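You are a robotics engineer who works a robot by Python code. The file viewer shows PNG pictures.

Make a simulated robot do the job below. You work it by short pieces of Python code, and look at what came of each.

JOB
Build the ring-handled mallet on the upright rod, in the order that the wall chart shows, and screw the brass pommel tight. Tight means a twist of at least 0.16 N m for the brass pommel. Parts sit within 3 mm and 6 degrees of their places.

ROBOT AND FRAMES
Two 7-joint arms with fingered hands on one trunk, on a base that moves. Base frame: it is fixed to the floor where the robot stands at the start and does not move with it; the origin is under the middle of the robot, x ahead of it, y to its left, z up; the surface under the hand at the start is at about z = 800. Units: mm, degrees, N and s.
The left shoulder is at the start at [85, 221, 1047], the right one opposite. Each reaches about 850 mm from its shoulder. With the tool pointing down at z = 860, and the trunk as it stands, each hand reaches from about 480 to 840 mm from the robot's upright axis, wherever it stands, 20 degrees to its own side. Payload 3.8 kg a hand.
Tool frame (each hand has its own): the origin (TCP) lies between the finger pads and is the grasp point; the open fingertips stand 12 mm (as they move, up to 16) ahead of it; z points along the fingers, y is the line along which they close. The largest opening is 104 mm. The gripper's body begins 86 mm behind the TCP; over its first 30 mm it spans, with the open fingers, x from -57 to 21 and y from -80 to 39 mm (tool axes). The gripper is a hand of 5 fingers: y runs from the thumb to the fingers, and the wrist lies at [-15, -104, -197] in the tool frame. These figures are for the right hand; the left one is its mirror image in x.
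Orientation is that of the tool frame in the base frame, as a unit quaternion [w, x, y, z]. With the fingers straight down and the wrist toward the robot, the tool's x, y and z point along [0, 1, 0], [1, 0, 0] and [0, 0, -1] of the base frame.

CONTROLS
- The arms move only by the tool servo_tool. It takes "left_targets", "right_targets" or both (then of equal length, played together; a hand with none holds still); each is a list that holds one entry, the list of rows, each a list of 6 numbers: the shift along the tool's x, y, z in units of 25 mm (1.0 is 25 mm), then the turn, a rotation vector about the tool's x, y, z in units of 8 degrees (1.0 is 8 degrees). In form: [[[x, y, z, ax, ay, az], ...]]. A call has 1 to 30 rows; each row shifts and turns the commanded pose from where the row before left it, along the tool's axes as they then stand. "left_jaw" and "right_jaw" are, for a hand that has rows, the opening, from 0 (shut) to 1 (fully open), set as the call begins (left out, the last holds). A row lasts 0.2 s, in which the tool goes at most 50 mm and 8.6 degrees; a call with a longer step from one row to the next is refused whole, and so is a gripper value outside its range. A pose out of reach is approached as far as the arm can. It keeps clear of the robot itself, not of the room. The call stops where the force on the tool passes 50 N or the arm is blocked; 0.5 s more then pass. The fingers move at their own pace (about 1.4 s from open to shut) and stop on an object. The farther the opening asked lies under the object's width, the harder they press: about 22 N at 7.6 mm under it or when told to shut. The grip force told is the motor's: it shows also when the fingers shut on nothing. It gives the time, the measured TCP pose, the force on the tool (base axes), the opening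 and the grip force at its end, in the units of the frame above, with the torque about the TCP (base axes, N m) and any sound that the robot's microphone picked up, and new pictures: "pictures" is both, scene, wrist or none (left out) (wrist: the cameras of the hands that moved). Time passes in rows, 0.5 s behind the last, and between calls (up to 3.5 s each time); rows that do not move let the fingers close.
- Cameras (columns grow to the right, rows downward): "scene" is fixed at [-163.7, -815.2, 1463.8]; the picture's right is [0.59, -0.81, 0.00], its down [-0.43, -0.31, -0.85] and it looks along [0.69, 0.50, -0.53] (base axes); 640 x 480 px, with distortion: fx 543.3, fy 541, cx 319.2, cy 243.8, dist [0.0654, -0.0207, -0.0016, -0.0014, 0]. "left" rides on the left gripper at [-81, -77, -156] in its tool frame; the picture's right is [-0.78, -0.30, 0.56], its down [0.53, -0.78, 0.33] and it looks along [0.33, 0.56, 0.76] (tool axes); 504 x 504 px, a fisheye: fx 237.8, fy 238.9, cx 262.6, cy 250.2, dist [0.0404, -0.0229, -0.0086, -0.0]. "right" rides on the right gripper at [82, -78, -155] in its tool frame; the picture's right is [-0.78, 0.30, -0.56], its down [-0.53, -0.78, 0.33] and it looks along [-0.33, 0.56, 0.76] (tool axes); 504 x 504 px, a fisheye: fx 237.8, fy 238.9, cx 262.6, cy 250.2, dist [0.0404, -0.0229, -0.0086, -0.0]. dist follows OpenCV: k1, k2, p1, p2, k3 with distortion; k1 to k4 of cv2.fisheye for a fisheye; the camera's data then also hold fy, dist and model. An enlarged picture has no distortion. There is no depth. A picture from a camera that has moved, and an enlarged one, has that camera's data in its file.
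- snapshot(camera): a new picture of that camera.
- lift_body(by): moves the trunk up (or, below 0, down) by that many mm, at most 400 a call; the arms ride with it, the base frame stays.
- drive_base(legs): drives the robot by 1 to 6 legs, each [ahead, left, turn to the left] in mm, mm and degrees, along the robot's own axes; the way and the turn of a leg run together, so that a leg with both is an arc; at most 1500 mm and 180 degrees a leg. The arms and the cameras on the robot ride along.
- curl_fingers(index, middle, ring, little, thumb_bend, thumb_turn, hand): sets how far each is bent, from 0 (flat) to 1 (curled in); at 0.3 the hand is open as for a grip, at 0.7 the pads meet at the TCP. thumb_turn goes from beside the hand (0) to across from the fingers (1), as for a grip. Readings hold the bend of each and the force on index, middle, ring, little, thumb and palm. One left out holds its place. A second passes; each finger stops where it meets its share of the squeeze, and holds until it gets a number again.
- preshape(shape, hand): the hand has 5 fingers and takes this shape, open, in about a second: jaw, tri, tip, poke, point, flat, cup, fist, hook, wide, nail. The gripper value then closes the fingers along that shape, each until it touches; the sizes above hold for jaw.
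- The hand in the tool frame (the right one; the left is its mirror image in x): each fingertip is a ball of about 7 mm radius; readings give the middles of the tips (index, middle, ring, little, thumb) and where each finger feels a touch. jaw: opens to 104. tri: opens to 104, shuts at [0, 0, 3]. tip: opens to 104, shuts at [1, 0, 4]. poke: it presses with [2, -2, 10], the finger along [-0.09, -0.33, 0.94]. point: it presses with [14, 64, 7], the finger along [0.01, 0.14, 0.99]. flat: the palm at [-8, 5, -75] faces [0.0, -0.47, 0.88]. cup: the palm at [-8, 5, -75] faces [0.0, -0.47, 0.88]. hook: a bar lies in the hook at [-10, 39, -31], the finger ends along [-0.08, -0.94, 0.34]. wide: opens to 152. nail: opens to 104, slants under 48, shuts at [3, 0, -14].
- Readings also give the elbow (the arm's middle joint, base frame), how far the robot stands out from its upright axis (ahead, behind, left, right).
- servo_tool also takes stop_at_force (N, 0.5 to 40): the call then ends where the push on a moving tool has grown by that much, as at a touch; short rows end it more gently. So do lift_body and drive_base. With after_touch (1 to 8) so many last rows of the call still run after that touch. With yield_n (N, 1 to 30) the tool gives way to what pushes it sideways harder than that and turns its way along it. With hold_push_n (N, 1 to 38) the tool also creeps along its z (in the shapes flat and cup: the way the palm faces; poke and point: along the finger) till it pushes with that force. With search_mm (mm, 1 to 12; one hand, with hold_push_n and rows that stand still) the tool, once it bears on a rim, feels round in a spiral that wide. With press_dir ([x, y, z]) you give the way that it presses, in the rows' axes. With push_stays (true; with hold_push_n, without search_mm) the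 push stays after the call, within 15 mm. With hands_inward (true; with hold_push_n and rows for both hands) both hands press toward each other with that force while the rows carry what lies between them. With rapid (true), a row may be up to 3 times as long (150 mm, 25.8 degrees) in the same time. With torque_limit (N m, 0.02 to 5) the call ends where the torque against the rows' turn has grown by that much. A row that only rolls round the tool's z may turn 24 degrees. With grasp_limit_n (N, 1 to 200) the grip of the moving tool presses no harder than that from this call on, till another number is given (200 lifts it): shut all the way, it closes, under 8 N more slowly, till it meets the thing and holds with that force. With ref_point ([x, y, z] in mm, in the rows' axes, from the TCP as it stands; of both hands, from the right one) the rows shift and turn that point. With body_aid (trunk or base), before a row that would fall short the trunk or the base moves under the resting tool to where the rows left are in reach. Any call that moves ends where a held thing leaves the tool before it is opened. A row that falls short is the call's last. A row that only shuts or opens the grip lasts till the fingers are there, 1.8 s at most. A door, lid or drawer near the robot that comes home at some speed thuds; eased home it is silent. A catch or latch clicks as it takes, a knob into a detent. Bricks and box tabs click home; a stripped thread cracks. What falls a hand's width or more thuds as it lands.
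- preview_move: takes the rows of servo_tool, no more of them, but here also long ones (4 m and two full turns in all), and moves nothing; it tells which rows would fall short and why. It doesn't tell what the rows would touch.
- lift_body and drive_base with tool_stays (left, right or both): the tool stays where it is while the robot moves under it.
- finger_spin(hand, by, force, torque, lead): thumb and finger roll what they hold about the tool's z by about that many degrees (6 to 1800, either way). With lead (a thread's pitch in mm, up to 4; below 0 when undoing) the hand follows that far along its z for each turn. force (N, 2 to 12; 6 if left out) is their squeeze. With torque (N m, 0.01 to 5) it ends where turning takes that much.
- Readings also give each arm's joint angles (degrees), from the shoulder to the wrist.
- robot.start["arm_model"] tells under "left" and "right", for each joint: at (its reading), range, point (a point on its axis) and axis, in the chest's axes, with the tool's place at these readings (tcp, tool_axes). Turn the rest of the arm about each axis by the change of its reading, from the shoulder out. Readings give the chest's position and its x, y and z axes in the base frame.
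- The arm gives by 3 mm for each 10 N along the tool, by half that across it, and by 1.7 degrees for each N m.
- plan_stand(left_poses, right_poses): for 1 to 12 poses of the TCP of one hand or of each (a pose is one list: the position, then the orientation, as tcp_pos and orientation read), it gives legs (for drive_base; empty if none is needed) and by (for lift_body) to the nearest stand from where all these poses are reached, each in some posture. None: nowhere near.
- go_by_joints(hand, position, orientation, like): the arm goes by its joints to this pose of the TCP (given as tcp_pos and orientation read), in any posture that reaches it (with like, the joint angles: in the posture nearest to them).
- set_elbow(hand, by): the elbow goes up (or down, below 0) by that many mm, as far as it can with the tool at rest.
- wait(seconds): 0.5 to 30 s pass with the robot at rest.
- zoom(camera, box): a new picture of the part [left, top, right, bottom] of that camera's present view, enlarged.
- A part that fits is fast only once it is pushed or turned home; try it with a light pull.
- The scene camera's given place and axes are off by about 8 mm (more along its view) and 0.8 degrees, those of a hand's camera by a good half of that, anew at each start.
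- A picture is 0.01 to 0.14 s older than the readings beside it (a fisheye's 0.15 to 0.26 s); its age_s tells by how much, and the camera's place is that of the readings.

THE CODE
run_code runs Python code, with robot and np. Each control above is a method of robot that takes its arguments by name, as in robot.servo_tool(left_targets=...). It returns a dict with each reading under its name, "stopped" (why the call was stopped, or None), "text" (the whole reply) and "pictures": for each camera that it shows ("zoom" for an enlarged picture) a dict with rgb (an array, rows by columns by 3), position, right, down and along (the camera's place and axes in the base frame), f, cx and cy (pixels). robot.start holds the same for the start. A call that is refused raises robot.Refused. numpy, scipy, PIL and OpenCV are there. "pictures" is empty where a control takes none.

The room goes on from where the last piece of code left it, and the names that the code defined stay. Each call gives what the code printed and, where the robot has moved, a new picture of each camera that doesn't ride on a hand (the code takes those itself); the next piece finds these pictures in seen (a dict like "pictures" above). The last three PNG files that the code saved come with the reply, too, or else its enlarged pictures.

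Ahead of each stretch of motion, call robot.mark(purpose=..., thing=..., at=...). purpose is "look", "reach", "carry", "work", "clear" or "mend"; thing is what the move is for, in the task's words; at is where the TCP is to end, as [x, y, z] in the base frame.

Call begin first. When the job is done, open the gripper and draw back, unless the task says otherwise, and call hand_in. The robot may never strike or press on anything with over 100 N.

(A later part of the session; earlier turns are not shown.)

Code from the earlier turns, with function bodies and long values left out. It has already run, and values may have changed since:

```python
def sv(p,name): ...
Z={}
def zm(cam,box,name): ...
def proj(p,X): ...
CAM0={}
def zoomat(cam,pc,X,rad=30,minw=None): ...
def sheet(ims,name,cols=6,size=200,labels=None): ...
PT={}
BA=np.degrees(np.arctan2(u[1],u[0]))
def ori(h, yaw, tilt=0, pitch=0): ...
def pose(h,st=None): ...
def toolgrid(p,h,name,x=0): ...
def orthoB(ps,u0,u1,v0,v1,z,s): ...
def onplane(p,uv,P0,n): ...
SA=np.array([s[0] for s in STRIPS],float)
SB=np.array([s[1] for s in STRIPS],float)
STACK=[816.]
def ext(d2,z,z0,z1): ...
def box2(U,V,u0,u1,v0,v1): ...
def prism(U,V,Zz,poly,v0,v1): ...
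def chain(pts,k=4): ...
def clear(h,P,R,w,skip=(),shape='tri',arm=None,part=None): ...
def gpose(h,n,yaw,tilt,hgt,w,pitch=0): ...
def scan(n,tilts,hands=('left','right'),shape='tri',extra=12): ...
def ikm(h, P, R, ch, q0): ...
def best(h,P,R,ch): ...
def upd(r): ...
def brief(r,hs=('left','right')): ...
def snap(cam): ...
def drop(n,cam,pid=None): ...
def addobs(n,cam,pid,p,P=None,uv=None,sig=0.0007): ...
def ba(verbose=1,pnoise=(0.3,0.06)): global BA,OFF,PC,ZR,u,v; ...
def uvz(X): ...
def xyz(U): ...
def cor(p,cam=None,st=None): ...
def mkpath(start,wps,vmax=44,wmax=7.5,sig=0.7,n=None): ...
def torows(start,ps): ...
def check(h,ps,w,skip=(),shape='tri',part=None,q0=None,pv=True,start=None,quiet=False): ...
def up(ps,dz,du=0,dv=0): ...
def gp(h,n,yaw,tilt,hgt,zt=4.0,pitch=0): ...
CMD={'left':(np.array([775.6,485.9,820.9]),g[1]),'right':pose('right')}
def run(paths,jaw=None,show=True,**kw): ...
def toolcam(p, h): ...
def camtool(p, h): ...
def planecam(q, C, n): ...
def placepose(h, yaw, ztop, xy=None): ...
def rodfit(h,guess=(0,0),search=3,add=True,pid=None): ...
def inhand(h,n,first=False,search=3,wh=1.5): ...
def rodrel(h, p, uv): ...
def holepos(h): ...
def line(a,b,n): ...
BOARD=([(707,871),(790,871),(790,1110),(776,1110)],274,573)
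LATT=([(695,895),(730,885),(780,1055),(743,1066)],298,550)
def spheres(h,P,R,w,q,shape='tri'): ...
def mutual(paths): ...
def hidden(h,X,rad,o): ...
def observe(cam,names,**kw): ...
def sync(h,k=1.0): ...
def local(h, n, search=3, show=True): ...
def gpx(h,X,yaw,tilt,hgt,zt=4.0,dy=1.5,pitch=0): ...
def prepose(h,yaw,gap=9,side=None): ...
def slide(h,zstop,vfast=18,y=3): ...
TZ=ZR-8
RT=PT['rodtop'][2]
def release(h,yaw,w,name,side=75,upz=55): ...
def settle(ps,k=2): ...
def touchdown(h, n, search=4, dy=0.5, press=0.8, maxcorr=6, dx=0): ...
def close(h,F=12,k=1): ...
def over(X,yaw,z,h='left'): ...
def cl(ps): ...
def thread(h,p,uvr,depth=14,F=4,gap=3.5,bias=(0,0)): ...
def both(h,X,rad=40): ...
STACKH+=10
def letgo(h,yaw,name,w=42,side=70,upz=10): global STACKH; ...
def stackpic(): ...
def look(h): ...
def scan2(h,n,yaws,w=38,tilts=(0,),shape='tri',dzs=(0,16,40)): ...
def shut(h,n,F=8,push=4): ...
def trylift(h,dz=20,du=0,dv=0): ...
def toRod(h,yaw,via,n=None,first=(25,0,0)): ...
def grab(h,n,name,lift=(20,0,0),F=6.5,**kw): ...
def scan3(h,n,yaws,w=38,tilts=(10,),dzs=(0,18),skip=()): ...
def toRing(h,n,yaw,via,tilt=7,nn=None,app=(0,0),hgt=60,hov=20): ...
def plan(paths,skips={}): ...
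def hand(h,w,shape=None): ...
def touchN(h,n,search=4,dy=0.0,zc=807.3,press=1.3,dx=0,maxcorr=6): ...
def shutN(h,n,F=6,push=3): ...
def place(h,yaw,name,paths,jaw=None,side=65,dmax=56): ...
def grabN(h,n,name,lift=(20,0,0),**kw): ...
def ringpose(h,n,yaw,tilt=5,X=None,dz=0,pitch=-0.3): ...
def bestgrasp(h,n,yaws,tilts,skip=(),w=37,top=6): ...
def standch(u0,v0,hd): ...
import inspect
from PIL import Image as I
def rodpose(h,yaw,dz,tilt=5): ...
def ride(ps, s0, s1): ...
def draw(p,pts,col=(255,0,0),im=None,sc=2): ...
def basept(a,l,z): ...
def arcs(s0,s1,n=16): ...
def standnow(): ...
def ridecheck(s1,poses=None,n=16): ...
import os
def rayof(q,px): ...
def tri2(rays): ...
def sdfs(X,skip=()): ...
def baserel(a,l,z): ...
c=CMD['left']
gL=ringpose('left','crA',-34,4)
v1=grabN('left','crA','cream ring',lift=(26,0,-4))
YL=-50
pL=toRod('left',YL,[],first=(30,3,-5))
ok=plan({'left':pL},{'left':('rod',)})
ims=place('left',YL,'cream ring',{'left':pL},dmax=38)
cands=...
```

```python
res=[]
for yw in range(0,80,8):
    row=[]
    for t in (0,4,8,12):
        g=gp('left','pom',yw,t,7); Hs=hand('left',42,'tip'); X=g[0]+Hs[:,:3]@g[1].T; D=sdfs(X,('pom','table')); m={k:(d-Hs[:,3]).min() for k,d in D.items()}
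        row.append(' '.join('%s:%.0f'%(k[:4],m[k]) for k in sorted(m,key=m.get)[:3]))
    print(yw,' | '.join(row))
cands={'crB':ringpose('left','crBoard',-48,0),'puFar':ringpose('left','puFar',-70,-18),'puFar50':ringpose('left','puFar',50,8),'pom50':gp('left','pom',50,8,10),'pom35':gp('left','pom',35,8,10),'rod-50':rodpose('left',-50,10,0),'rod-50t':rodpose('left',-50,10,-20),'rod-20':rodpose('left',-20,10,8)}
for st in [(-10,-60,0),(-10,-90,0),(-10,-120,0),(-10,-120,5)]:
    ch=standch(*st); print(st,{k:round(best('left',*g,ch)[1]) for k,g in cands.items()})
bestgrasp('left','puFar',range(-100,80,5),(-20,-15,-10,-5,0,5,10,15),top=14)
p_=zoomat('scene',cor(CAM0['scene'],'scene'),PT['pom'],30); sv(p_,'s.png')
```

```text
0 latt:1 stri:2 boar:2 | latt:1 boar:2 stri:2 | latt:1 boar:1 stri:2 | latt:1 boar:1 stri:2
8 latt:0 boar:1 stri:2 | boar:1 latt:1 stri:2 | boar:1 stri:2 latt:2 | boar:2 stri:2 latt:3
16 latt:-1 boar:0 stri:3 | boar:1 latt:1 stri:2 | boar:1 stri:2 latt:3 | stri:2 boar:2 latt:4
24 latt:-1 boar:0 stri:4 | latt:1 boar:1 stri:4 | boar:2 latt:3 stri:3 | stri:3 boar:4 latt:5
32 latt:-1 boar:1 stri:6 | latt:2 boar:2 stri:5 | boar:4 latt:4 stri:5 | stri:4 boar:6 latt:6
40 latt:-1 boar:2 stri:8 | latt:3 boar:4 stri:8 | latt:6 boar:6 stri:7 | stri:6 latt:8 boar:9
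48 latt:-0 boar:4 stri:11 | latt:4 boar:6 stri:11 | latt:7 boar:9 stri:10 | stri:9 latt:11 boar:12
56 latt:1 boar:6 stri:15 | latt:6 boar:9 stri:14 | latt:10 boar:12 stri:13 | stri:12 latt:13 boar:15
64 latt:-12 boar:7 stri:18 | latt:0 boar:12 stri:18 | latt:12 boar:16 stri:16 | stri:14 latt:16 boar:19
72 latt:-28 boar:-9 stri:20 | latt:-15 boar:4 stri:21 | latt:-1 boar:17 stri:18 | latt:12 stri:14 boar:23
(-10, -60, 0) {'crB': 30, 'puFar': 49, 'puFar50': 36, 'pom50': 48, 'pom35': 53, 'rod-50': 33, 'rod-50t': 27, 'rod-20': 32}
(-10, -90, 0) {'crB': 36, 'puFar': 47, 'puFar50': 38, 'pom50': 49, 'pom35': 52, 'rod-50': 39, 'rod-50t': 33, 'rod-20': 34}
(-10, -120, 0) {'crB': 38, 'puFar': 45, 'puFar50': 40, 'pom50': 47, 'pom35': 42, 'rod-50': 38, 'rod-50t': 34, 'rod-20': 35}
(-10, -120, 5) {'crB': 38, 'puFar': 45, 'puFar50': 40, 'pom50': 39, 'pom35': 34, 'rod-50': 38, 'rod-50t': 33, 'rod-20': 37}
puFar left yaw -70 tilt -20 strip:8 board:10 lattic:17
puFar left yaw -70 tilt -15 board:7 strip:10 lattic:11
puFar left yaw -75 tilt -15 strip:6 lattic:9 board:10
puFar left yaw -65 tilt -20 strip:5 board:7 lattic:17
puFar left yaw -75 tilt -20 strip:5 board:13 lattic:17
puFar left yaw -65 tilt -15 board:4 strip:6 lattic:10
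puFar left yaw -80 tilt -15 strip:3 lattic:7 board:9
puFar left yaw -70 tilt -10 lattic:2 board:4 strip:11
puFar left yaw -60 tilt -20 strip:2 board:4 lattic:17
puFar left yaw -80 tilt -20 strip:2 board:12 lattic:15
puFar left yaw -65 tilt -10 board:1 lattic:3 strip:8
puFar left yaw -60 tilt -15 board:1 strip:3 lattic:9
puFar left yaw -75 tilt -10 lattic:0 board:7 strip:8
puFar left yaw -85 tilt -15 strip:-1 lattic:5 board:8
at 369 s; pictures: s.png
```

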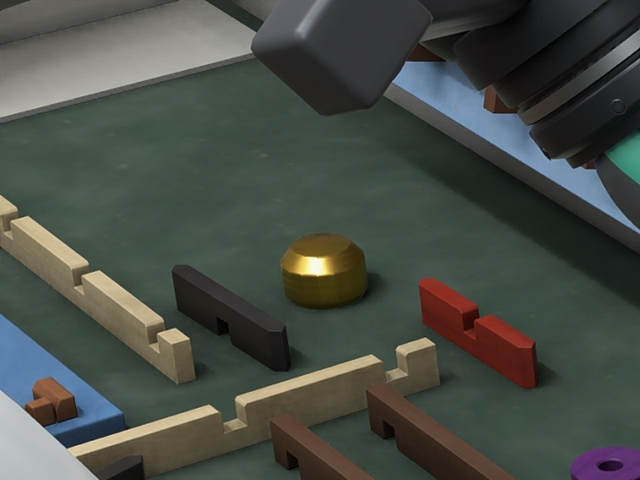

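```python
SC_=np.array([-10,-95,0.]); leg=ridecheck(SC_); print(leg)
```

```text
left [(48, 'stack'), (54, 'stack'), (58, 'stack'), (64, 'stack'), (71, 'stack'), (77, 'stack'), (83, 'stack'), (91, 'stack'), (98, 'stack'), (106, 'stack'), (114, 'stack'), (120, 'easel'), (118, 'easel'), (117, 'easel'), (115, 'easel'), (113, 'easel'), (111, 'easel')] ends [ 499.04  -17.36 1006.55]
right [(165, 'tray'), (157, 'tray'), (149, 'tray'), (142, 'tray'), (134, 'tray'), (127, 'tray'), (120, 'tray'), (114, 'tray'), (108, 'tray'), (103, 'tray'), (98, 'tray'), (95, 'tray'), (92, 'tray'), (90, 'tray'), (88, 'tray'), (87, 'tray'), (87, 'tray')] ends [ 490. -515.  900.]
[22.045494555375605, 245.58740441927554, -9.239944270456]
at 369 s; pictures: none, as the robot has not moved
```

```python
robot.mark(purpose='reach',thing='cream ring',at=[float(PT['crBoard'][0]),float(PT['crBoard'][1]),793.])
r=upd(robot.drive_base(legs=[leg])); print(r['stopped'],r['robot x, y, heading'])
for h in ('left','right'): CMD[h]=pose(h)
print(standnow(),uvz(CMD['left'][0]),uvz(CMD['right'][0]))
ims=[]
for h,n,s in [('left','crBoard',8),('left','puFar',8)]:
    try:
        P_,vis=local(h,n,search=s); ims.append(vis)
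    except Exception as e: print(n,e)
for h in ('left','right'):
    p_=zoomat(h,cor(snap(h)),PT['rodtop'],25); Z['rod'+h]=p_; q=cor(p_)
    im=draw(q,[PT['rodtop'],PT['rodtop']-[0,0,30]],sc=1); ims.append(im); print(h,proj(q,PT['rodtop']),q['position'])
ims+=[snap('left')['rgb'],snap('right')['rgb']]
sheet(ims,'s.png',cols=3,size=504)
```

```text
None [-28.4, -91.4, -14.7]
[ -7.43 -95.87  -0.36] [ 499.64  -21.05 1007.1 ] [ 488.58 -520.45  900.4 ]
local left crBoard d [8. 8. 0.] r 15.00 4.50 tool [ 124.44 -372.34  188.1 ]
local left puFar d [-1.37  1.75  0.  ] r 14.86 4.52 tool [ 297.44 -167.19  177.68]
left [[215.3  309.41]] [ 393.26  -86.87 1165.6 ]
right [[  -46.15 -1816.4 ]] [ 239.27 -571.35 1043.63]
at 371 s; pictures: scene, s.png
```

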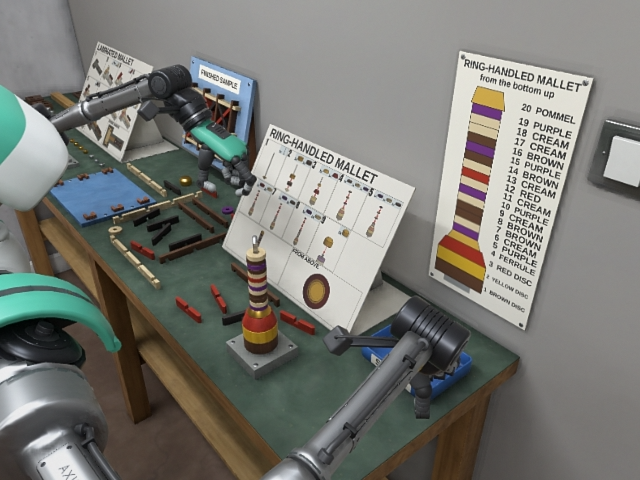

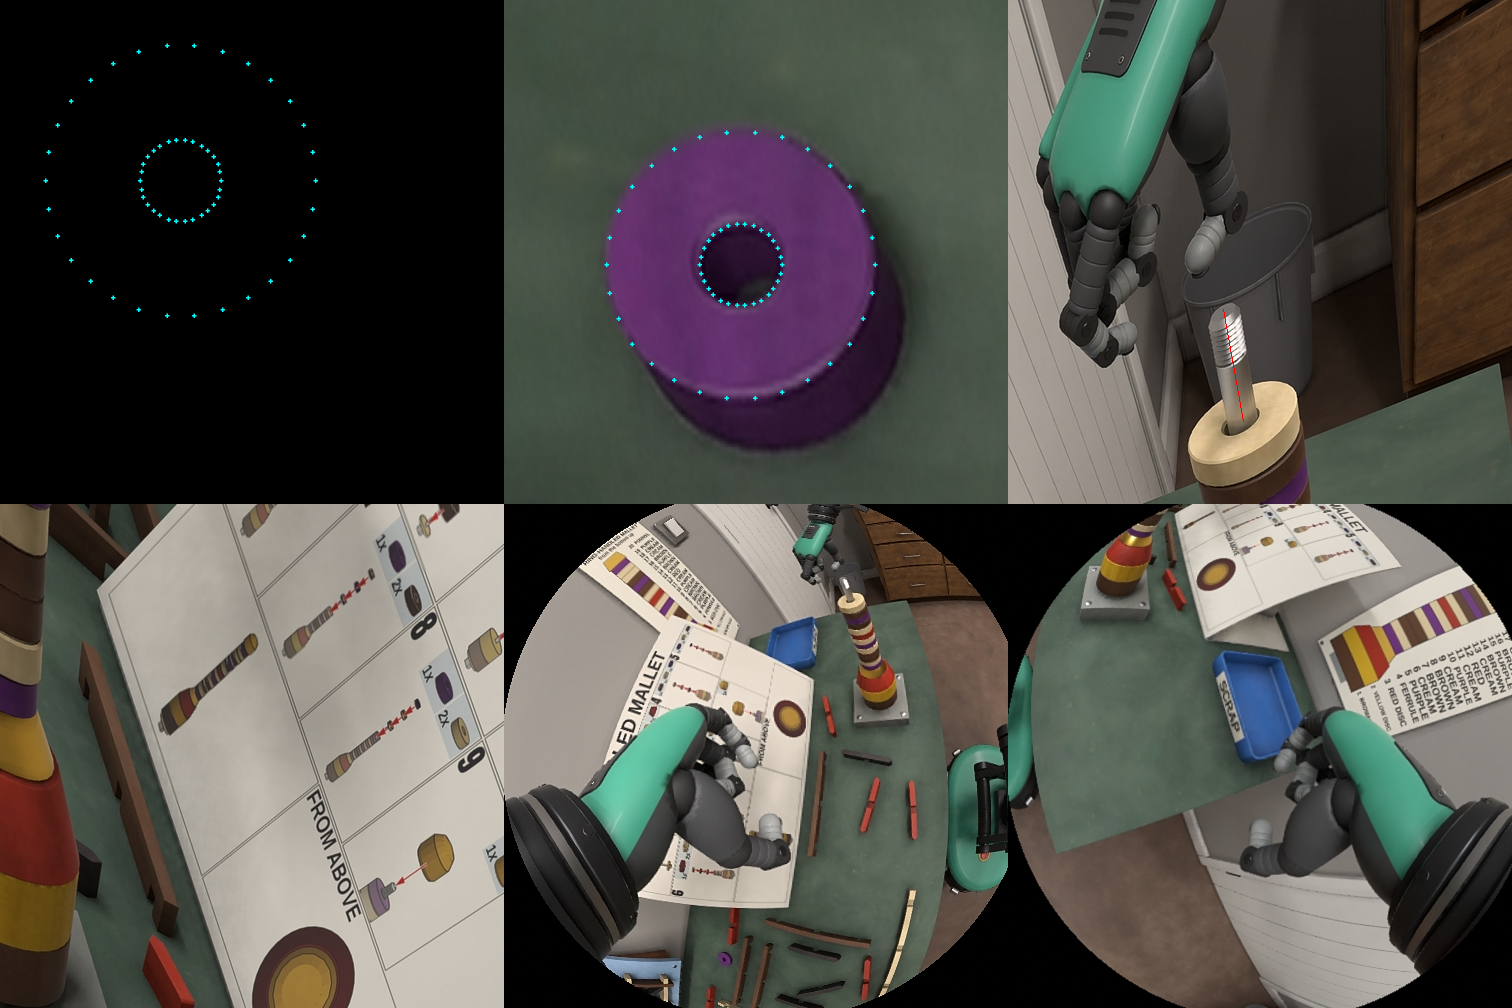

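```python
bestgrasp('left','crBoard',range(-100,0,4),(-4,0,3,5),top=8)
sync('left',1); c=CMD['left']
gL=ringpose('left','crBoard',-48,2)
pL=settle(mkpath(c,[(*up(gL,70,3,-12),),(*up(gL,26),16)]))
ok=plan({'left':pL},{'left':('crBoard',)}); assert ok
robot.mark(purpose='reach',thing='cream ring',at=gL[0].tolist())
r=run({'left':pL},jaw={'left':39})
P1,v1=local('left','crBoard',6)
p_=zoomat('left',cor(snap('left')),PT['crBoard'],90); q=cor(p_); im=None; dd=P1-PT['crBoard']
for a_,b_ in zip(SA,SB):
    if np.linalg.norm((a_+b_)/2-uvz(PT['crBoard'])[:2])<220: im=draw(q,[xyz([*a_,TZ+16])+dd,xyz([*b_,TZ+16])+dd],(0,255,255),im)
sheet([v1,im,snap('left')['rgb']],'s.png',cols=3,size=560)
```

```text
crBoard left yaw -44 tilt -4 strip:11 blue:22 puFar:211
crBoard left yaw -48 tilt -4 strip:11 blue:20 puFar:211
crBoard left yaw -52 tilt -4 strip:11 blue:18 puFar:209
crBoard left yaw -68 tilt -4 strip:11 blue:11 puFar:203
crBoard left yaw -64 tilt -4 strip:10 blue:12 puFar:204
crBoard left yaw -40 tilt -4 strip:10 blue:25 puFar:209
crBoard left yaw -56 tilt -4 strip:10 blue:16 puFar:207
crBoard left yaw -60 tilt -4 strip:10 blue:14 puFar:205
left 16 rows; clear [(21, 'blue', 13), (21, 'blue', 14), (21, 'blue', 15)] ik err 0.3 q [91.0, 107.0, -85.0, 107.0, 124.0, -60.0, -58.0] elbow [ 128.84  392.72 1064.01]
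t 374.5 stopped: None
  left tcp [479.7, 236.3, 818.7] F [-0.1, 0.2, 0.4] T [0.0, -0.01, 0.01] w 39.6 grip 0.0 ff [0.0, 0.0, 0.1, 0.0, 0.1, 0.0] 
    q [88.2, 107.1, -81.8, 106.8, 125.4, -59.7, -58.9] elbow [131.5, 392.9, 1067.0] tips [[-2.3, 25.7, -13.1], [8.7, -4.6, -46.9], [-1.9, -28.1, -14.6]]
   ["left joints allow a turn about the tool's z of: [140.0, -150.0]"]
   err left [-0.13  0.41 -0.74] [-0.02, 0.43, -0.13]
local left crBoard d [-0.54  0.99  0.  ] r 14.93 4.59 tool [-0.19 -1.6   8.38]
at 375 s; pictures: scene, s.png
```

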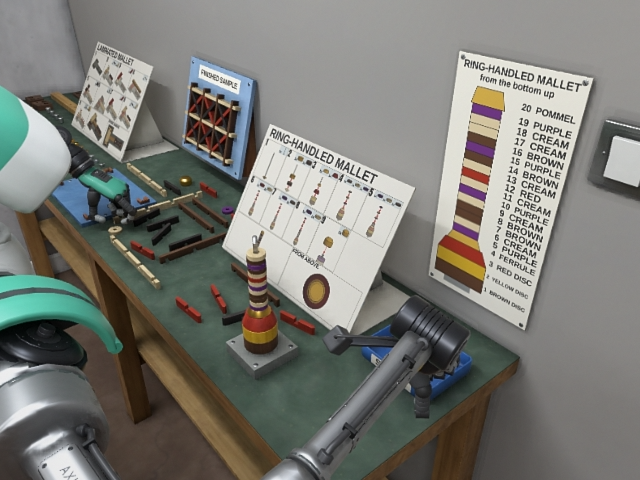

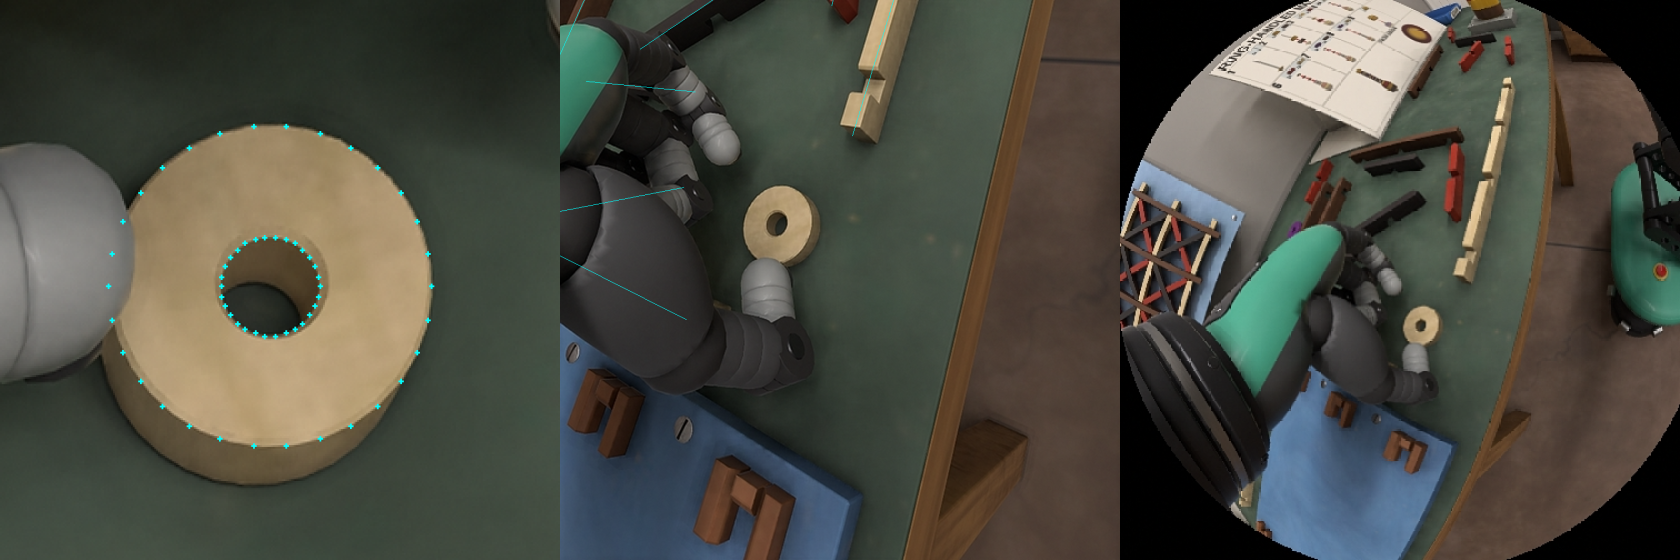

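```python
scan3('left','crBoard',[-48],tilts=(2,),dzs=(0,))
Z['latA']=zm('left',[0,150,130,280],'s'); Z['latA']['cam']='left'
PT['crBoard'][:2]=P1[:2]
v1=grabN('left','crBoard','cream ring',lift=(28,0,-2))
sheet([v1]+both('left',holepos('left'),60),'s2.png',cols=3,size=450)
```

```text
crBoard left 2 -48 strip:7 blue:19 puFar:209
seen [ 0.07 -0.02  0.  ] r 14.92 4.57 move [  0.43   0.78 -26.9 ]
t 376.2 stopped: None
  left tcp [480.0, 236.1, 793.8] F [-0.1, 0.5, 3.3] T [-0.05, 0.04, -0.01] w 40.5 grip 0.1 ff [3.1, 0.1, 0.1, 0.1, 0.1, 0.0] 
    q [86.8, 106.0, -84.7, 105.9, 125.9, -56.1, -61.6] elbow [133.3, 393.7, 1067.8] tips [[-1.7, 26.0, -14.1], [8.7, -4.6, -46.9], [-1.9, -28.1, -14.6]]
   ["left joints allow a turn about the tool's z of: [140.0, -160.0]"]
   err left [-0.27 -0.57  1.26] [-0.11, 0.29, -0.35]
t 377.9 stopped: None
  left tcp [479.9, 236.2, 794.1] F [0.3, 0.6, 3.5] T [0.0, -0.01, -0.02] w 24.4 grip 6.0 ff [8.0, 0.0, 0.0, 0.1, 7.8, 0.0] 
    q [86.8, 106.0, -84.6, 105.9, 125.8, -56.2, -61.4] elbow [133.3, 393.7, 1067.8] tips [[-2.6, 18.8, -14.1], [9.2, -3.2, -54.4], [-2.2, -21.5, -15.5]]
   ["left joints allow a turn about the tool's z of: [140.0, -160.0]"]
   err left [-0.37 -0.47  1.56] [0.03, 0.21, -0.12]
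in hand left crBoard C [-3.15, -2.8, -17.46] moved [-1.16, -0.62, 0.04] r 14.84 4.54
t 379.5 stopped: None
  left tcp [478.9, 235.0, 819.1] F [0.3, 0.1, 0.1] T [0.01, 0.04, -0.02] w 23.5 grip 6.1 ff [6.8, 0.0, 0.1, 0.1, 6.8, 0.1] 
    q [87.6, 107.2, -81.1, 107.0, 125.5, -59.6, -58.6] elbow [130.1, 393.3, 1067.7] tips [[-3.5, 18.8, -13.5], [8.7, -2.2, -58.3], [-2.6, -20.8, -15.4]]
   ["left joints allow a turn about the tool's z of: [140.0, -150.0]"]
   err left [-0.5   0.74 -3.  ] [0.08, 0.14, -0.0]
in hand left crBoard C [-3.0, -2.02, -16.74] moved [0.13, 0.78, -0.0] r 14.85 4.53
width 24.4 -> 23.5
at 380 s; pictures: scene, s.png, s2.png
```

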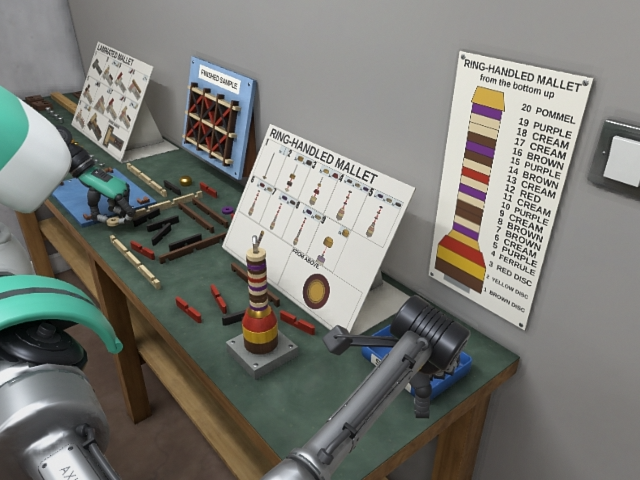

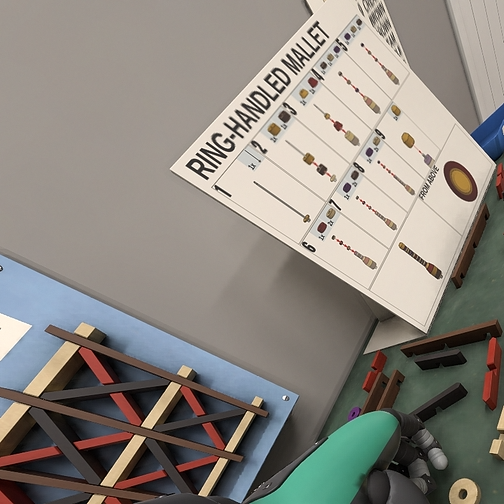

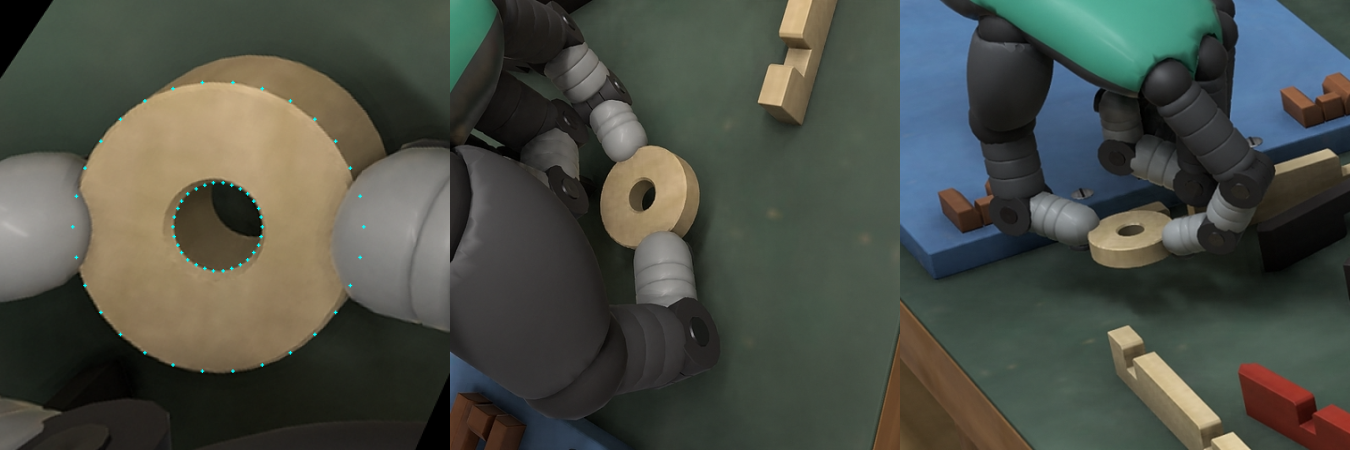

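```python
sync('left',0.8); YL=-55
PT['rodtop'][:2]+=[-0.7,0.7]
pL=toRod('left',YL,[],first=(32,3,-8))
ok=plan({'left':pL},{'left':('rod',)}); assert ok
print([round(clear('left',*ps,26,('table',))[0]) for ps in pL]); mutual({'left':pL})
ims=place('left',YL,'cream ring',{'left':pL},dmax=29)
sheet(ims+[stackpic(),snap('left')['rgb']],'s.png',cols=4,size=400)
```

```text
left 20 rows; clear [(29, 'strip', 0), (40, 'stack', 17), (40, 'stack', 18)] ik err 0.1 q [116.0, 18.0, -68.0, 100.0, 87.0, -80.0, 31.0] elbow [ 395.8    89.61 1107.32]
[29, 42, 52, 68, 80, 96, 112, 130, 138, 140, 142, 118, 91, 72, 56, 37, 22, 18, 18, 18]
mutual 227 at 17
t 384.1 stopped: None
  left tcp [379.2, -317.1, 1043.4] F [-0.2, -0.4, 0.3] T [-0.01, 0.01, 0.02] w 24.0 grip 6.6 ff [6.9, 0.1, 0.1, 0.0, 6.9, 0.1] 
    q [116.4, 17.9, -69.3, 99.9, 87.6, -78.6, 31.7] elbow [394.2, 93.3, 1111.4] tips [[-3.0, 19.1, -13.9], [8.7, -2.2, -58.3], [-1.6, -21.2, -15.2]]
   ["left joints allow a turn about the tool's z of: [100.0, -120.0]"]
   err left [ 0.49 -0.96 -0.62] [0.02, -0.16, 0.32]
in hand left crBoard C [-2.45, -2.24, -16.76] moved [0.55, -0.22, -0.02] r 14.88 4.54
rod seen [ 1.29 -0.57  0.  ]
rod [ 360.15 -321.91 1044.98] move [-16.9   -5.55  -3.99]
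t 387.0 stopped: None
  left tcp [363.5, -322.4, 1007.0] F [-1.4, 0.1, -0.1] T [-0.02, 0.05, 0.01] w 24.3 grip 5.8 ff [6.6, 0.0, 0.1, 0.0, 9.6, 0.0] 
    q [113.4, 17.9, -71.7, 104.7, 83.4, -76.2, 35.8] elbow [399.2, 89.1, 1095.9] tips [[-3.0, 19.1, -13.9], [8.7, -2.2, -58.3], [-1.6, -21.2, -15.2]]
   ["left joints allow a turn about the tool's z of: [120.0, -120.0]"]
   err left [ 1.69 -0.71 -0.53] [0.02, -0.16, 0.43]
hole top [ 361.33 -321.77 1023.89] bottom under tip by 29.0
letgo None [0.8, 0.1, 0.0] []
at 390 s; pictures: scene, s.png
```

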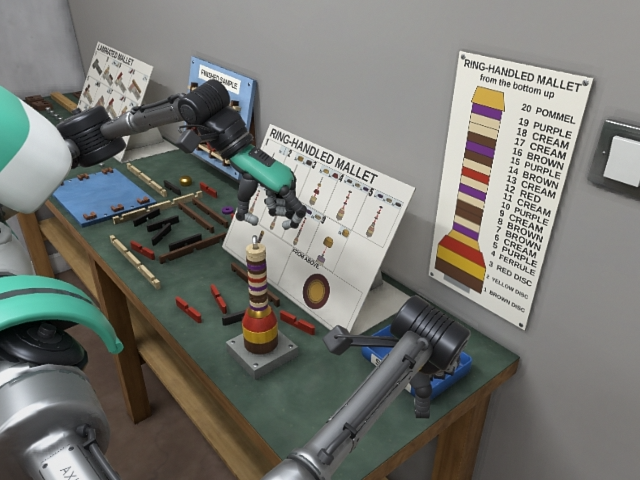

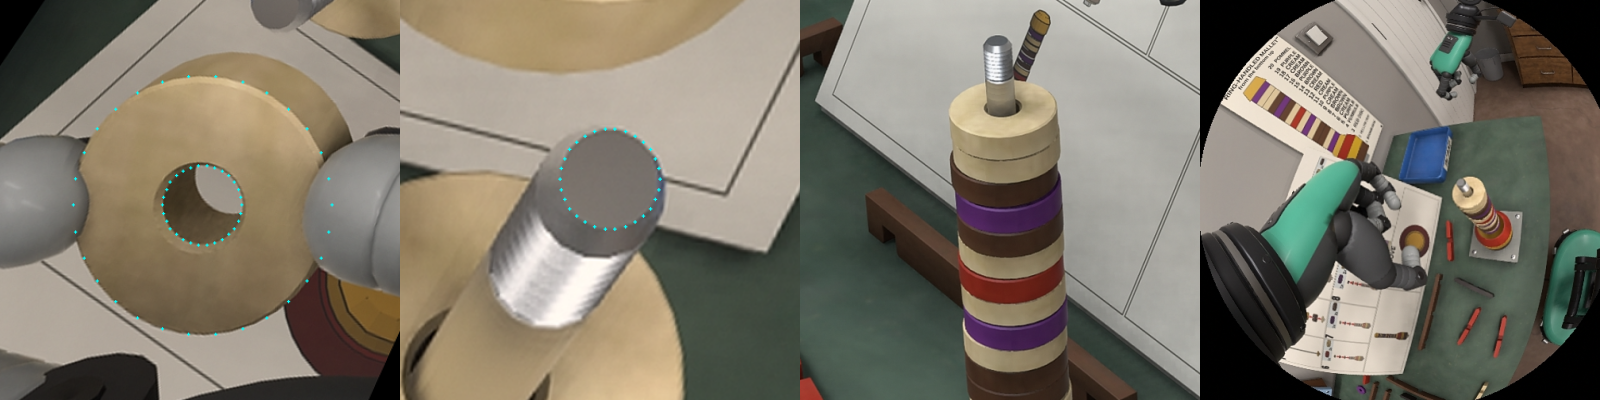

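```python
PT['rodtop'][:2]=[360.0,-322.0]
print(uvz(PT['puFar']))
gL=ringpose('left','puFar',-70,-19)
for off in [(2,0,0),(12,-2,0),(22,-6,0),(22,-10,0),(22,-8,-4),(40,-20,-4),(60,-40,-10)]:
    Hs=hand('left',39); g=up(gL,*off); X=g[0]+Hs[:,:3]@g[1].T; D=sdfs(X,('puFar','table')); m={k:(d-Hs[:,3]).min() for k,d in D.items()}
    print(off,' '.join('%s:%.0f'%(k[:6],m[k]) for k in sorted(m,key=m.get)[:4]))
sync('left',0.8); c=CMD['left']
mid=(xyz([535,165,935]),ori('left',-68+BA,-14,0))
pL=settle(mkpath(c,[(up(c,-3,5,60)[0],c[1]),mid,(*up(gL,60,-48,-12),30),(*up(gL,24,-8,-1),15)]))
print(plan({'left':pL},{'left':('puFar',)}))
print([(round(clear('left',*ps,39,('table','puFar'))[0]),clear('left',*ps,39,('table','puFar'))[1][:4]) for ps in pL])
```

```text
[663.24 265.7  810.21]
(2, 0, 0) strip:9 board:9 lattic:16 wall:63
(12, -2, 0) board:7 strip:11 lattic:19 wall:65
(22, -6, 0) board:5 strip:14 lattic:17 wall:69
(22, -10, 0) board:9 strip:11 lattic:19 wall:73
(22, -8, -4) board:9 strip:11 lattic:20 wall:71
(40, -20, -4) board:22 strip:24 lattic:24 easel1:72
(60, -40, -10) lattic:42 strip:42 board:47 easel1:66
left 22 rows; clear [(7, 'board', 19), (7, 'board', 20), (7, 'board', 21)] ik err 0.1 q [86.0, 59.0, -66.0, 67.0, 107.0, -63.0, -76.0] elbow [332.71 283.81 998.21]
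True
[(55, 'stac'), (69, 'stac'), (93, 'stac'), (113, 'ease'), (104, 'ease'), (95, 'ease'), (86, 'ease'), (78, 'ease'), (69, 'ease'), (63, 'ease'), (56, 'ease'), (45, 'ease'), (42, 'ease'), (47, 'ease'), (44, 'stri'), (33, 'stri'), (24, 'stri'), (17, 'stri'), (9, 'boar'), (7, 'boar'), (7, 'boar'), (7, 'boar')]
at 390 s; pictures: scene
```

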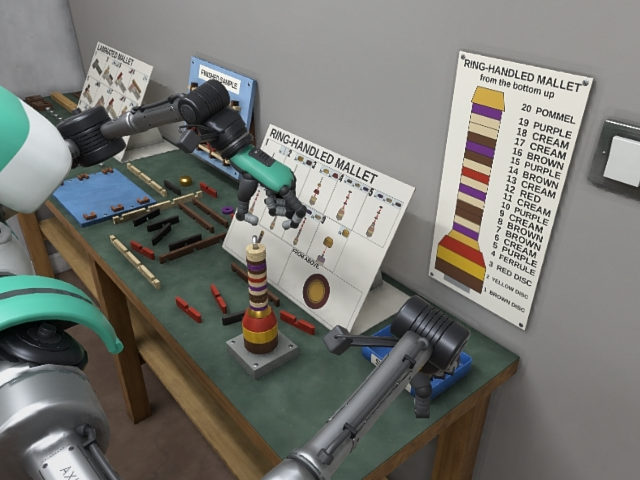

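```python
pL=settle(mkpath(c,[(up(c,-3,5,60)[0],c[1]),mid,(*up(gL,60,-48,-12),30),(*up(gL,25,-10,-5),15)]))
assert plan({'left':pL},{'left':('puFar',)})
robot.mark(purpose='reach',thing='purple ring',at=gL[0].tolist())
r=run({'left':pL},jaw={'left':39})
P1,v1=local('left','puFar',6)
p_=zoomat('left',cor(snap('left')),PT['puFar'],80); q=cor(p_); im=None; dd=P1-PT['puFar']
for a_,b_ in zip(SA,SB):
    if np.linalg.norm((a_+b_)/2-uvz(PT['puFar'])[:2])<150: im=draw(q,[xyz([*a_,TZ+16])+dd,xyz([*b_,TZ+16])+dd],(0,255,255),im)
sheet([v1,im,snap('left')['rgb'],zoomat('scene',cor(CAM0['scene'],'scene'),PT['puFar']+[0,0,50],90)['rgb'][:,80:560]],'s.png',cols=2,size=620)
```

```text
left 21 rows; clear [(11, 'board', 18), (11, 'board', 19), (11, 'board', 20)] ik err 0.1 q [86.0, 59.0, -66.0, 68.0, 106.0, -62.0, -75.0] elbow [331.32 285.58 998.51]
t 393.8 stopped: None
  left tcp [705.1, 88.8, 820.1] F [0.2, 0.2, -1.2] T [0.02, 0.02, 0.0] w 40.0 grip 0.0 ff [0.1, 0.0, 0.0, 0.0, 0.1, 0.0] 
    q [84.1, 58.5, -63.2, 68.6, 104.9, -63.0, -75.0] elbow [330.1, 286.2, 997.8] tips [[-1.8, 26.5, -13.4], [9.5, -2.5, -48.6], [-0.8, -26.6, -14.8]]
   ["left joints allow a turn about the tool's z of: [60.0, -240.0]"]
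   err left [-1.37 -1.69  0.18] [-0.06, 0.11, -0.04]
local left puFar d [-1.94  2.84  0.  ] r 14.83 4.53 tool [ 1.71 -4.98 10.85]
at 394 s; pictures: scene, s.png
```

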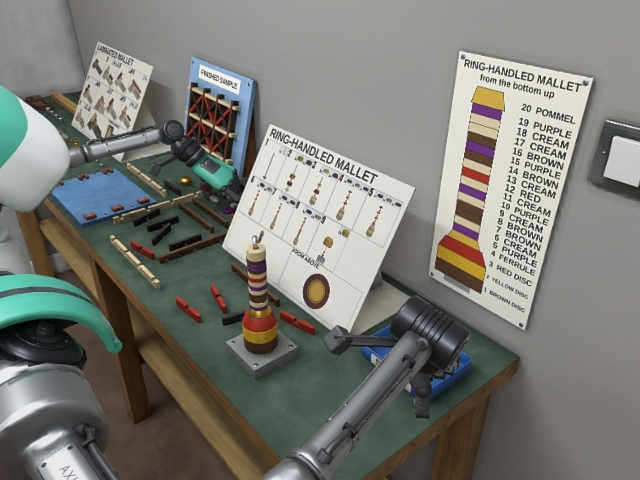

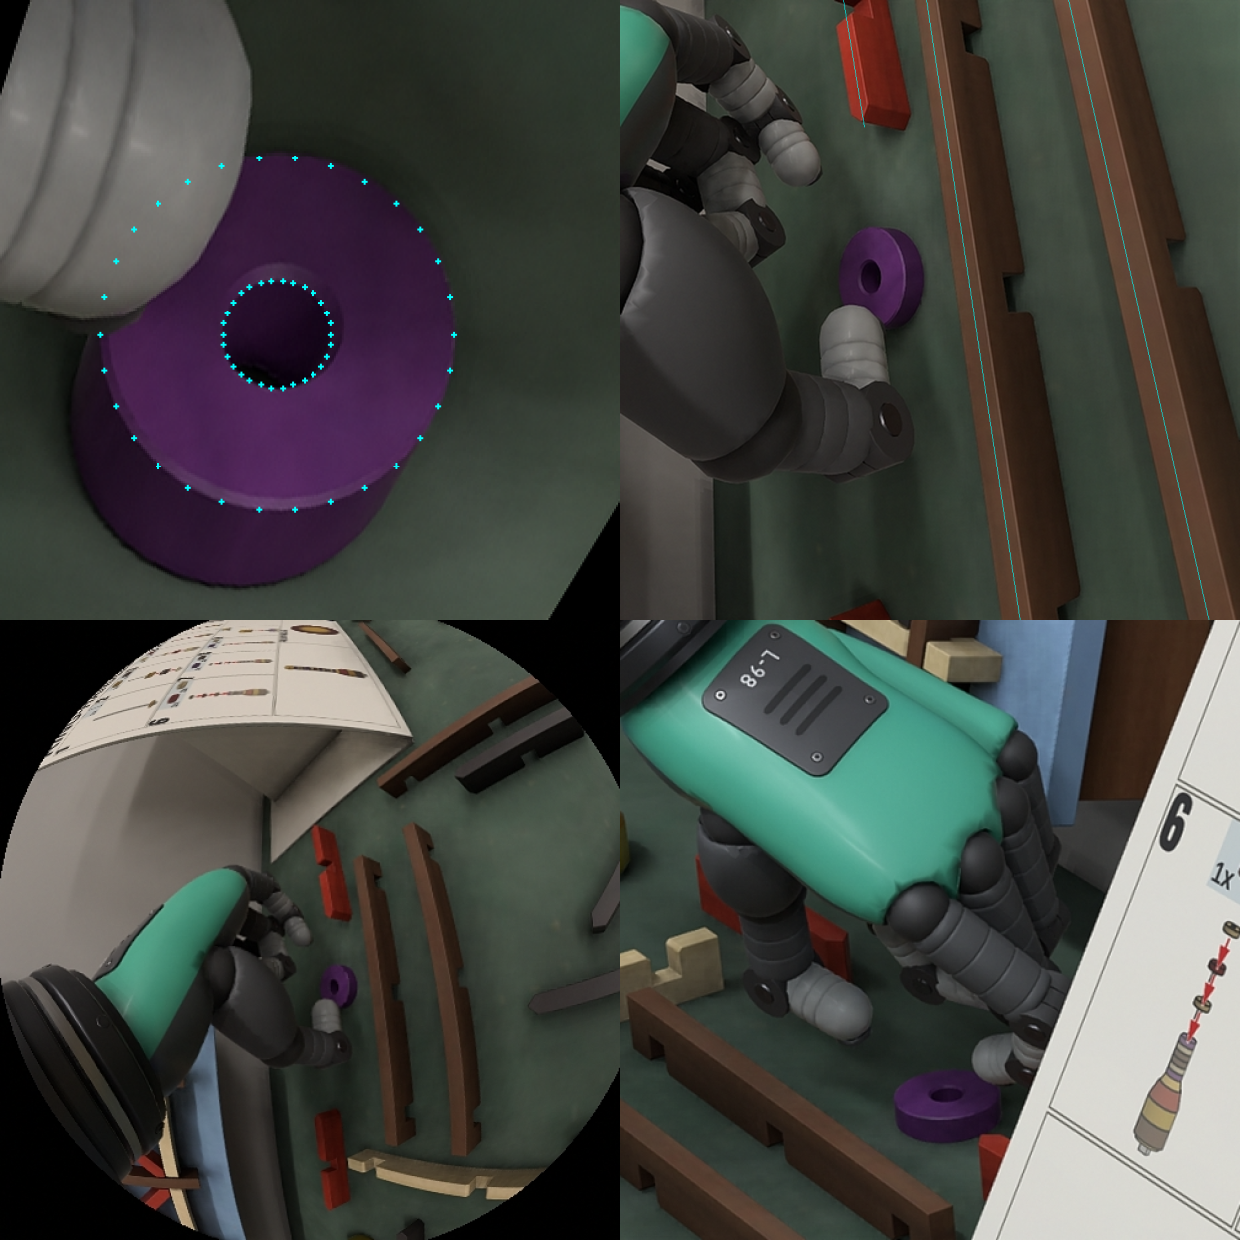

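```python
src=inspect.getsource(touchN).replace("maxcorr=6):","maxcorr=6,midf=(1,1,0.3)):").replace("d*[1,1,0.3]","d*np.array(midf)")
exec(src)
sh=np.r_[(P1-PT['puFar'])[:2],0]; PT['puFar']=PT['puFar']+sh; PT['pom']=PT['pom']+sh
v1=grabN('left','puFar','purple ring',lift=(28,-12,-5),maxcorr=16,midf=(0.78,0.78,0.55))
sheet([v1]+both('left',holepos('left'),60),'s2.png',cols=3,size=450)
```

```text
seen [-0.02  0.05  0.  ] r 14.85 4.53 move [ 10.85   5.   -26.91]
t 395.3 stopped: None
  left tcp [715.5, 94.5, 795.3] F [-0.4, -0.3, 1.1] T [-0.03, 0.01, 0.01] w 40.2 grip 0.1 ff [1.6, 0.1, 0.1, 0.1, 0.0, 0.1] 
    q [84.9, 56.5, -66.6, 63.5, 107.7, -61.1, -79.3] elbow [336.1, 275.5, 991.6] tips [[-1.8, 26.5, -13.4], [9.5, -2.5, -48.6], [-0.8, -26.6, -14.8]]
   ["left joints allow a turn about the tool's z of: [40.0, -40.0]"]
   err left [-1.83 -0.99  2.29] [-0.09, 0.22, 0.07]
t 397.5 stopped: None
  left tcp [715.3, 94.8, 795.5] F [0.7, -0.9, 3.6] T [-0.07, 0.01, 0.01] w 24.8 grip 5.4 ff [9.1, 0.0, 0.0, 0.0, 5.7, 0.0] 
    q [84.8, 56.6, -66.5, 63.5, 107.7, -61.1, -79.3] elbow [339.0, 275.7, 988.6] tips [[-3.8, 19.0, -13.6], [9.7, -2.7, -57.2], [-1.7, -20.6, -14.9]]
   ["left joints allow a turn about the tool's z of: [40.0, -40.0]"]
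   err left [-2.03 -0.69  2.49] [-0.09, 0.22, 0.07]
in hand left puFar C [-1.84, -1.95, -16.22] moved [0.47, 0.64, 0.17] r 14.85 4.50
t 399.0 stopped: None
  left tcp [703.6, 92.8, 820.0] F [-0.1, -0.9, 0.1] T [-0.01, -0.02, 0.03] w 25.4 grip 2.8 ff [3.0, 0.0, 0.0, 0.1, 3.0, 0.1] 
    q [85.9, 59.9, -65.7, 69.7, 106.5, -62.3, -74.9] elbow [329.6, 290.3, 998.0] tips [[-2.0, 19.1, -13.6], [9.1, -3.5, -54.4], [-1.5, -22.2, -14.8]]
   ["left joints allow a turn about the tool's z of: [60.0, -240.0]"]
   err left [ 1.16 -0.13 -3.5 ] [0.02, -0.11, -0.11]
in hand left puFar C [-1.48, -2.7, -16.09] moved [0.37, -0.74, 0.12] r 14.84 4.46
width 24.8 -> 25.4
at 399 s; pictures: scene, s2.png
```

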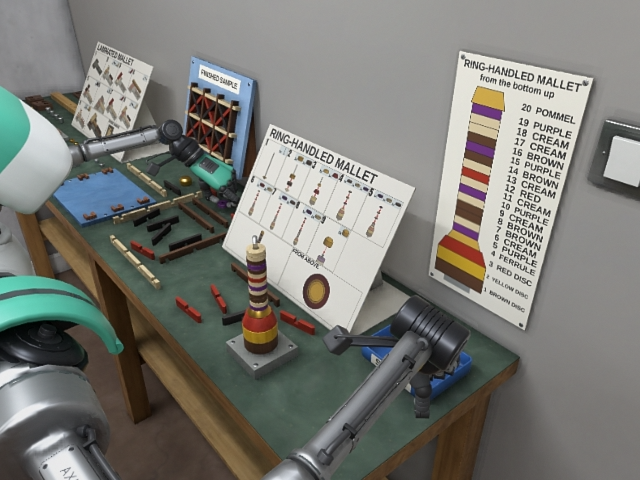

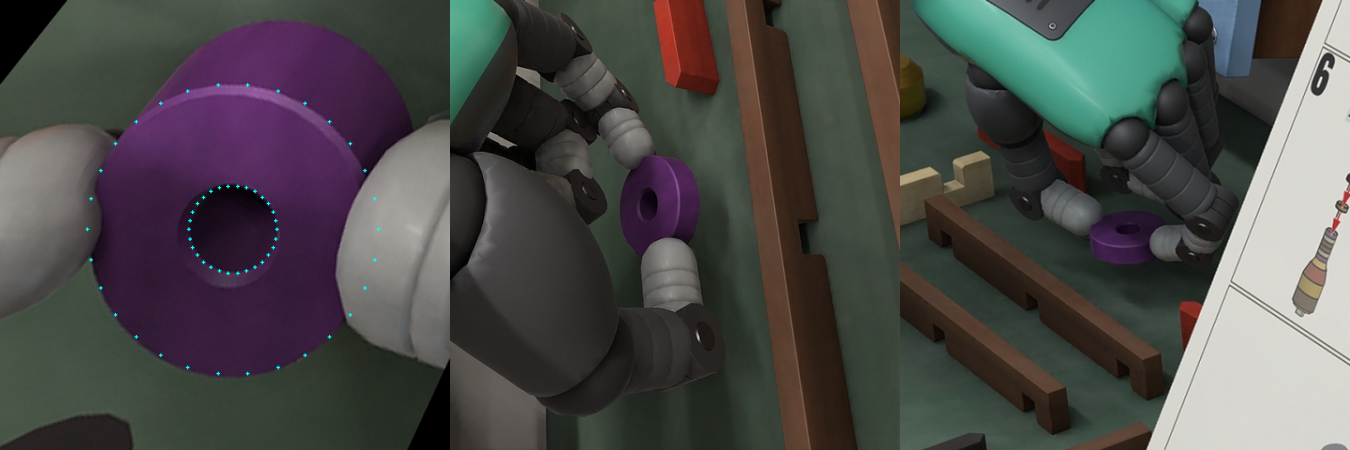

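```python
sync('left',0.8); YL=-60; c=CMD['left']
midc=(xyz([535,165,945]),c[1])
pL=toRod('left',YL,[(*up(c,48,-45,-10),32),midc],first=(20,-14,-3))
ok=plan({'left':pL},{'left':('rod',)}); assert ok
print([round(clear('left',*ps,26,('table',))[0]) for ps in pL]); mutual({'left':pL})
ims=place('left',YL,'purple ring',{'left':pL},dmax=17)
sheet(ims+[stackpic(),snap('left')['rgb']],'s.png',cols=4,size=400)
```

```text
left 20 rows; clear [(16, 'board', 0), (26, 'strip', 1), (33, 'stack', 17)] ik err 0.0 q [120.0, 14.0, -71.0, 104.0, 75.0, -85.0, 26.0] elbow [ 389.62   69.73 1126.24]
[16, 26, 46, 57, 56, 66, 75, 87, 98, 109, 120, 117, 88, 69, 56, 36, 22, 18, 18, 18]
mutual 182 at 17
t 403.4 stopped: None
  left tcp [386.7, -319.7, 1045.0] F [-0.8, -0.4, 0.3] T [0.02, 0.01, -0.03] w 26.0 grip 3.5 ff [3.0, 0.0, 0.1, 0.0, 3.0, 0.0] 
    q [120.0, 13.5, -70.6, 103.6, 75.0, -84.9, 25.8] elbow [390.9, 72.4, 1125.5] tips [[-2.5, 19.3, -13.1], [9.2, -3.5, -54.2], [-1.5, -22.2, -14.8]]
   ["left joints allow a turn about the tool's z of: [110.0, -110.0]"]
   err left [ 2.25 -1.65 -1.13] [-0.24, -0.39, 0.27]
in hand left puFar C [-1.49, -2.78, -16.09] moved [-0.01, -0.08, -0.0] r 14.87 4.46
rod seen [-1.43  0.02  0.  ]
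rod [ 357.87 -321.69 1045.59] move [-21.9   -3.64  -4.09]
t 406.0 stopped: None
  left tcp [363.5, -322.0, 1020.5] F [0.9, 0.0, -0.4] T [-0.03, -0.01, -0.02] w 26.1 grip 2.4 ff [3.3, 0.0, 0.0, 0.0, 3.1, 0.0] 
    q [119.4, 12.8, -72.9, 108.1, 72.9, -84.2, 31.2] elbow [389.5, 66.4, 1120.9] tips [[-2.5, 19.3, -13.1], [9.2, -3.5, -54.2], [-1.5, -22.2, -14.8]]
   ["left joints allow a turn about the tool's z of: [130.0, -100.0]"]
   err left [ 0.95 -0.31 -1.04] [-0.24, -0.39, 0.27]
hole top [ 356.36 -321.77 1035.37] bottom under tip by 17.5
letgo None [0.1, -0.1, 0.8] []
at 408 s; pictures: scene, s.png
```

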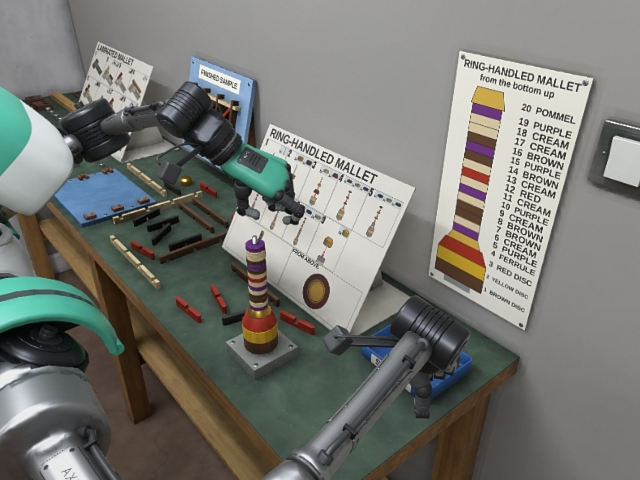

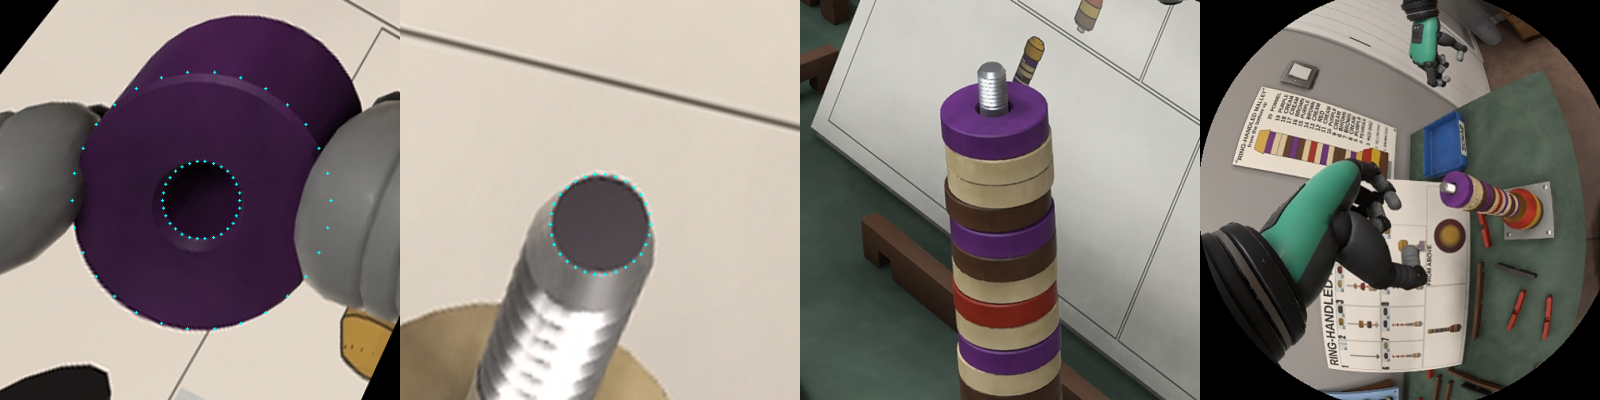

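```python
a=zm('scene',[150,222,330,357],'a'); b=zm('scene',[360,45,700-60,335],'b') if False else zm('scene',[390,60,640,300],'b')
t=zoomat('scene',cor(CAM0['scene'],'scene'),PT['rodtop']-[0,0,8],15,minw=50); tl=zoomat('left',cor(snap('left')),PT['rodtop']-[0,0,8],20)
os.remove('a.png'); os.remove('b.png')
S=np.zeros((984,1280,3),np.uint8); S[:480,:640]=a['rgb']; S[:480,640:]=b['rgb']; S[480:960,:640]=t['rgb']; S[480:,640:1144]=tl['rgb']; I.fromarray(S).save('s.png')
print(STACK,STACKH,RT)
```

```text
[np.float64(1027.7127009911464)] 225.5 1044.8541511274468
at 408 s; pictures: s.png
```

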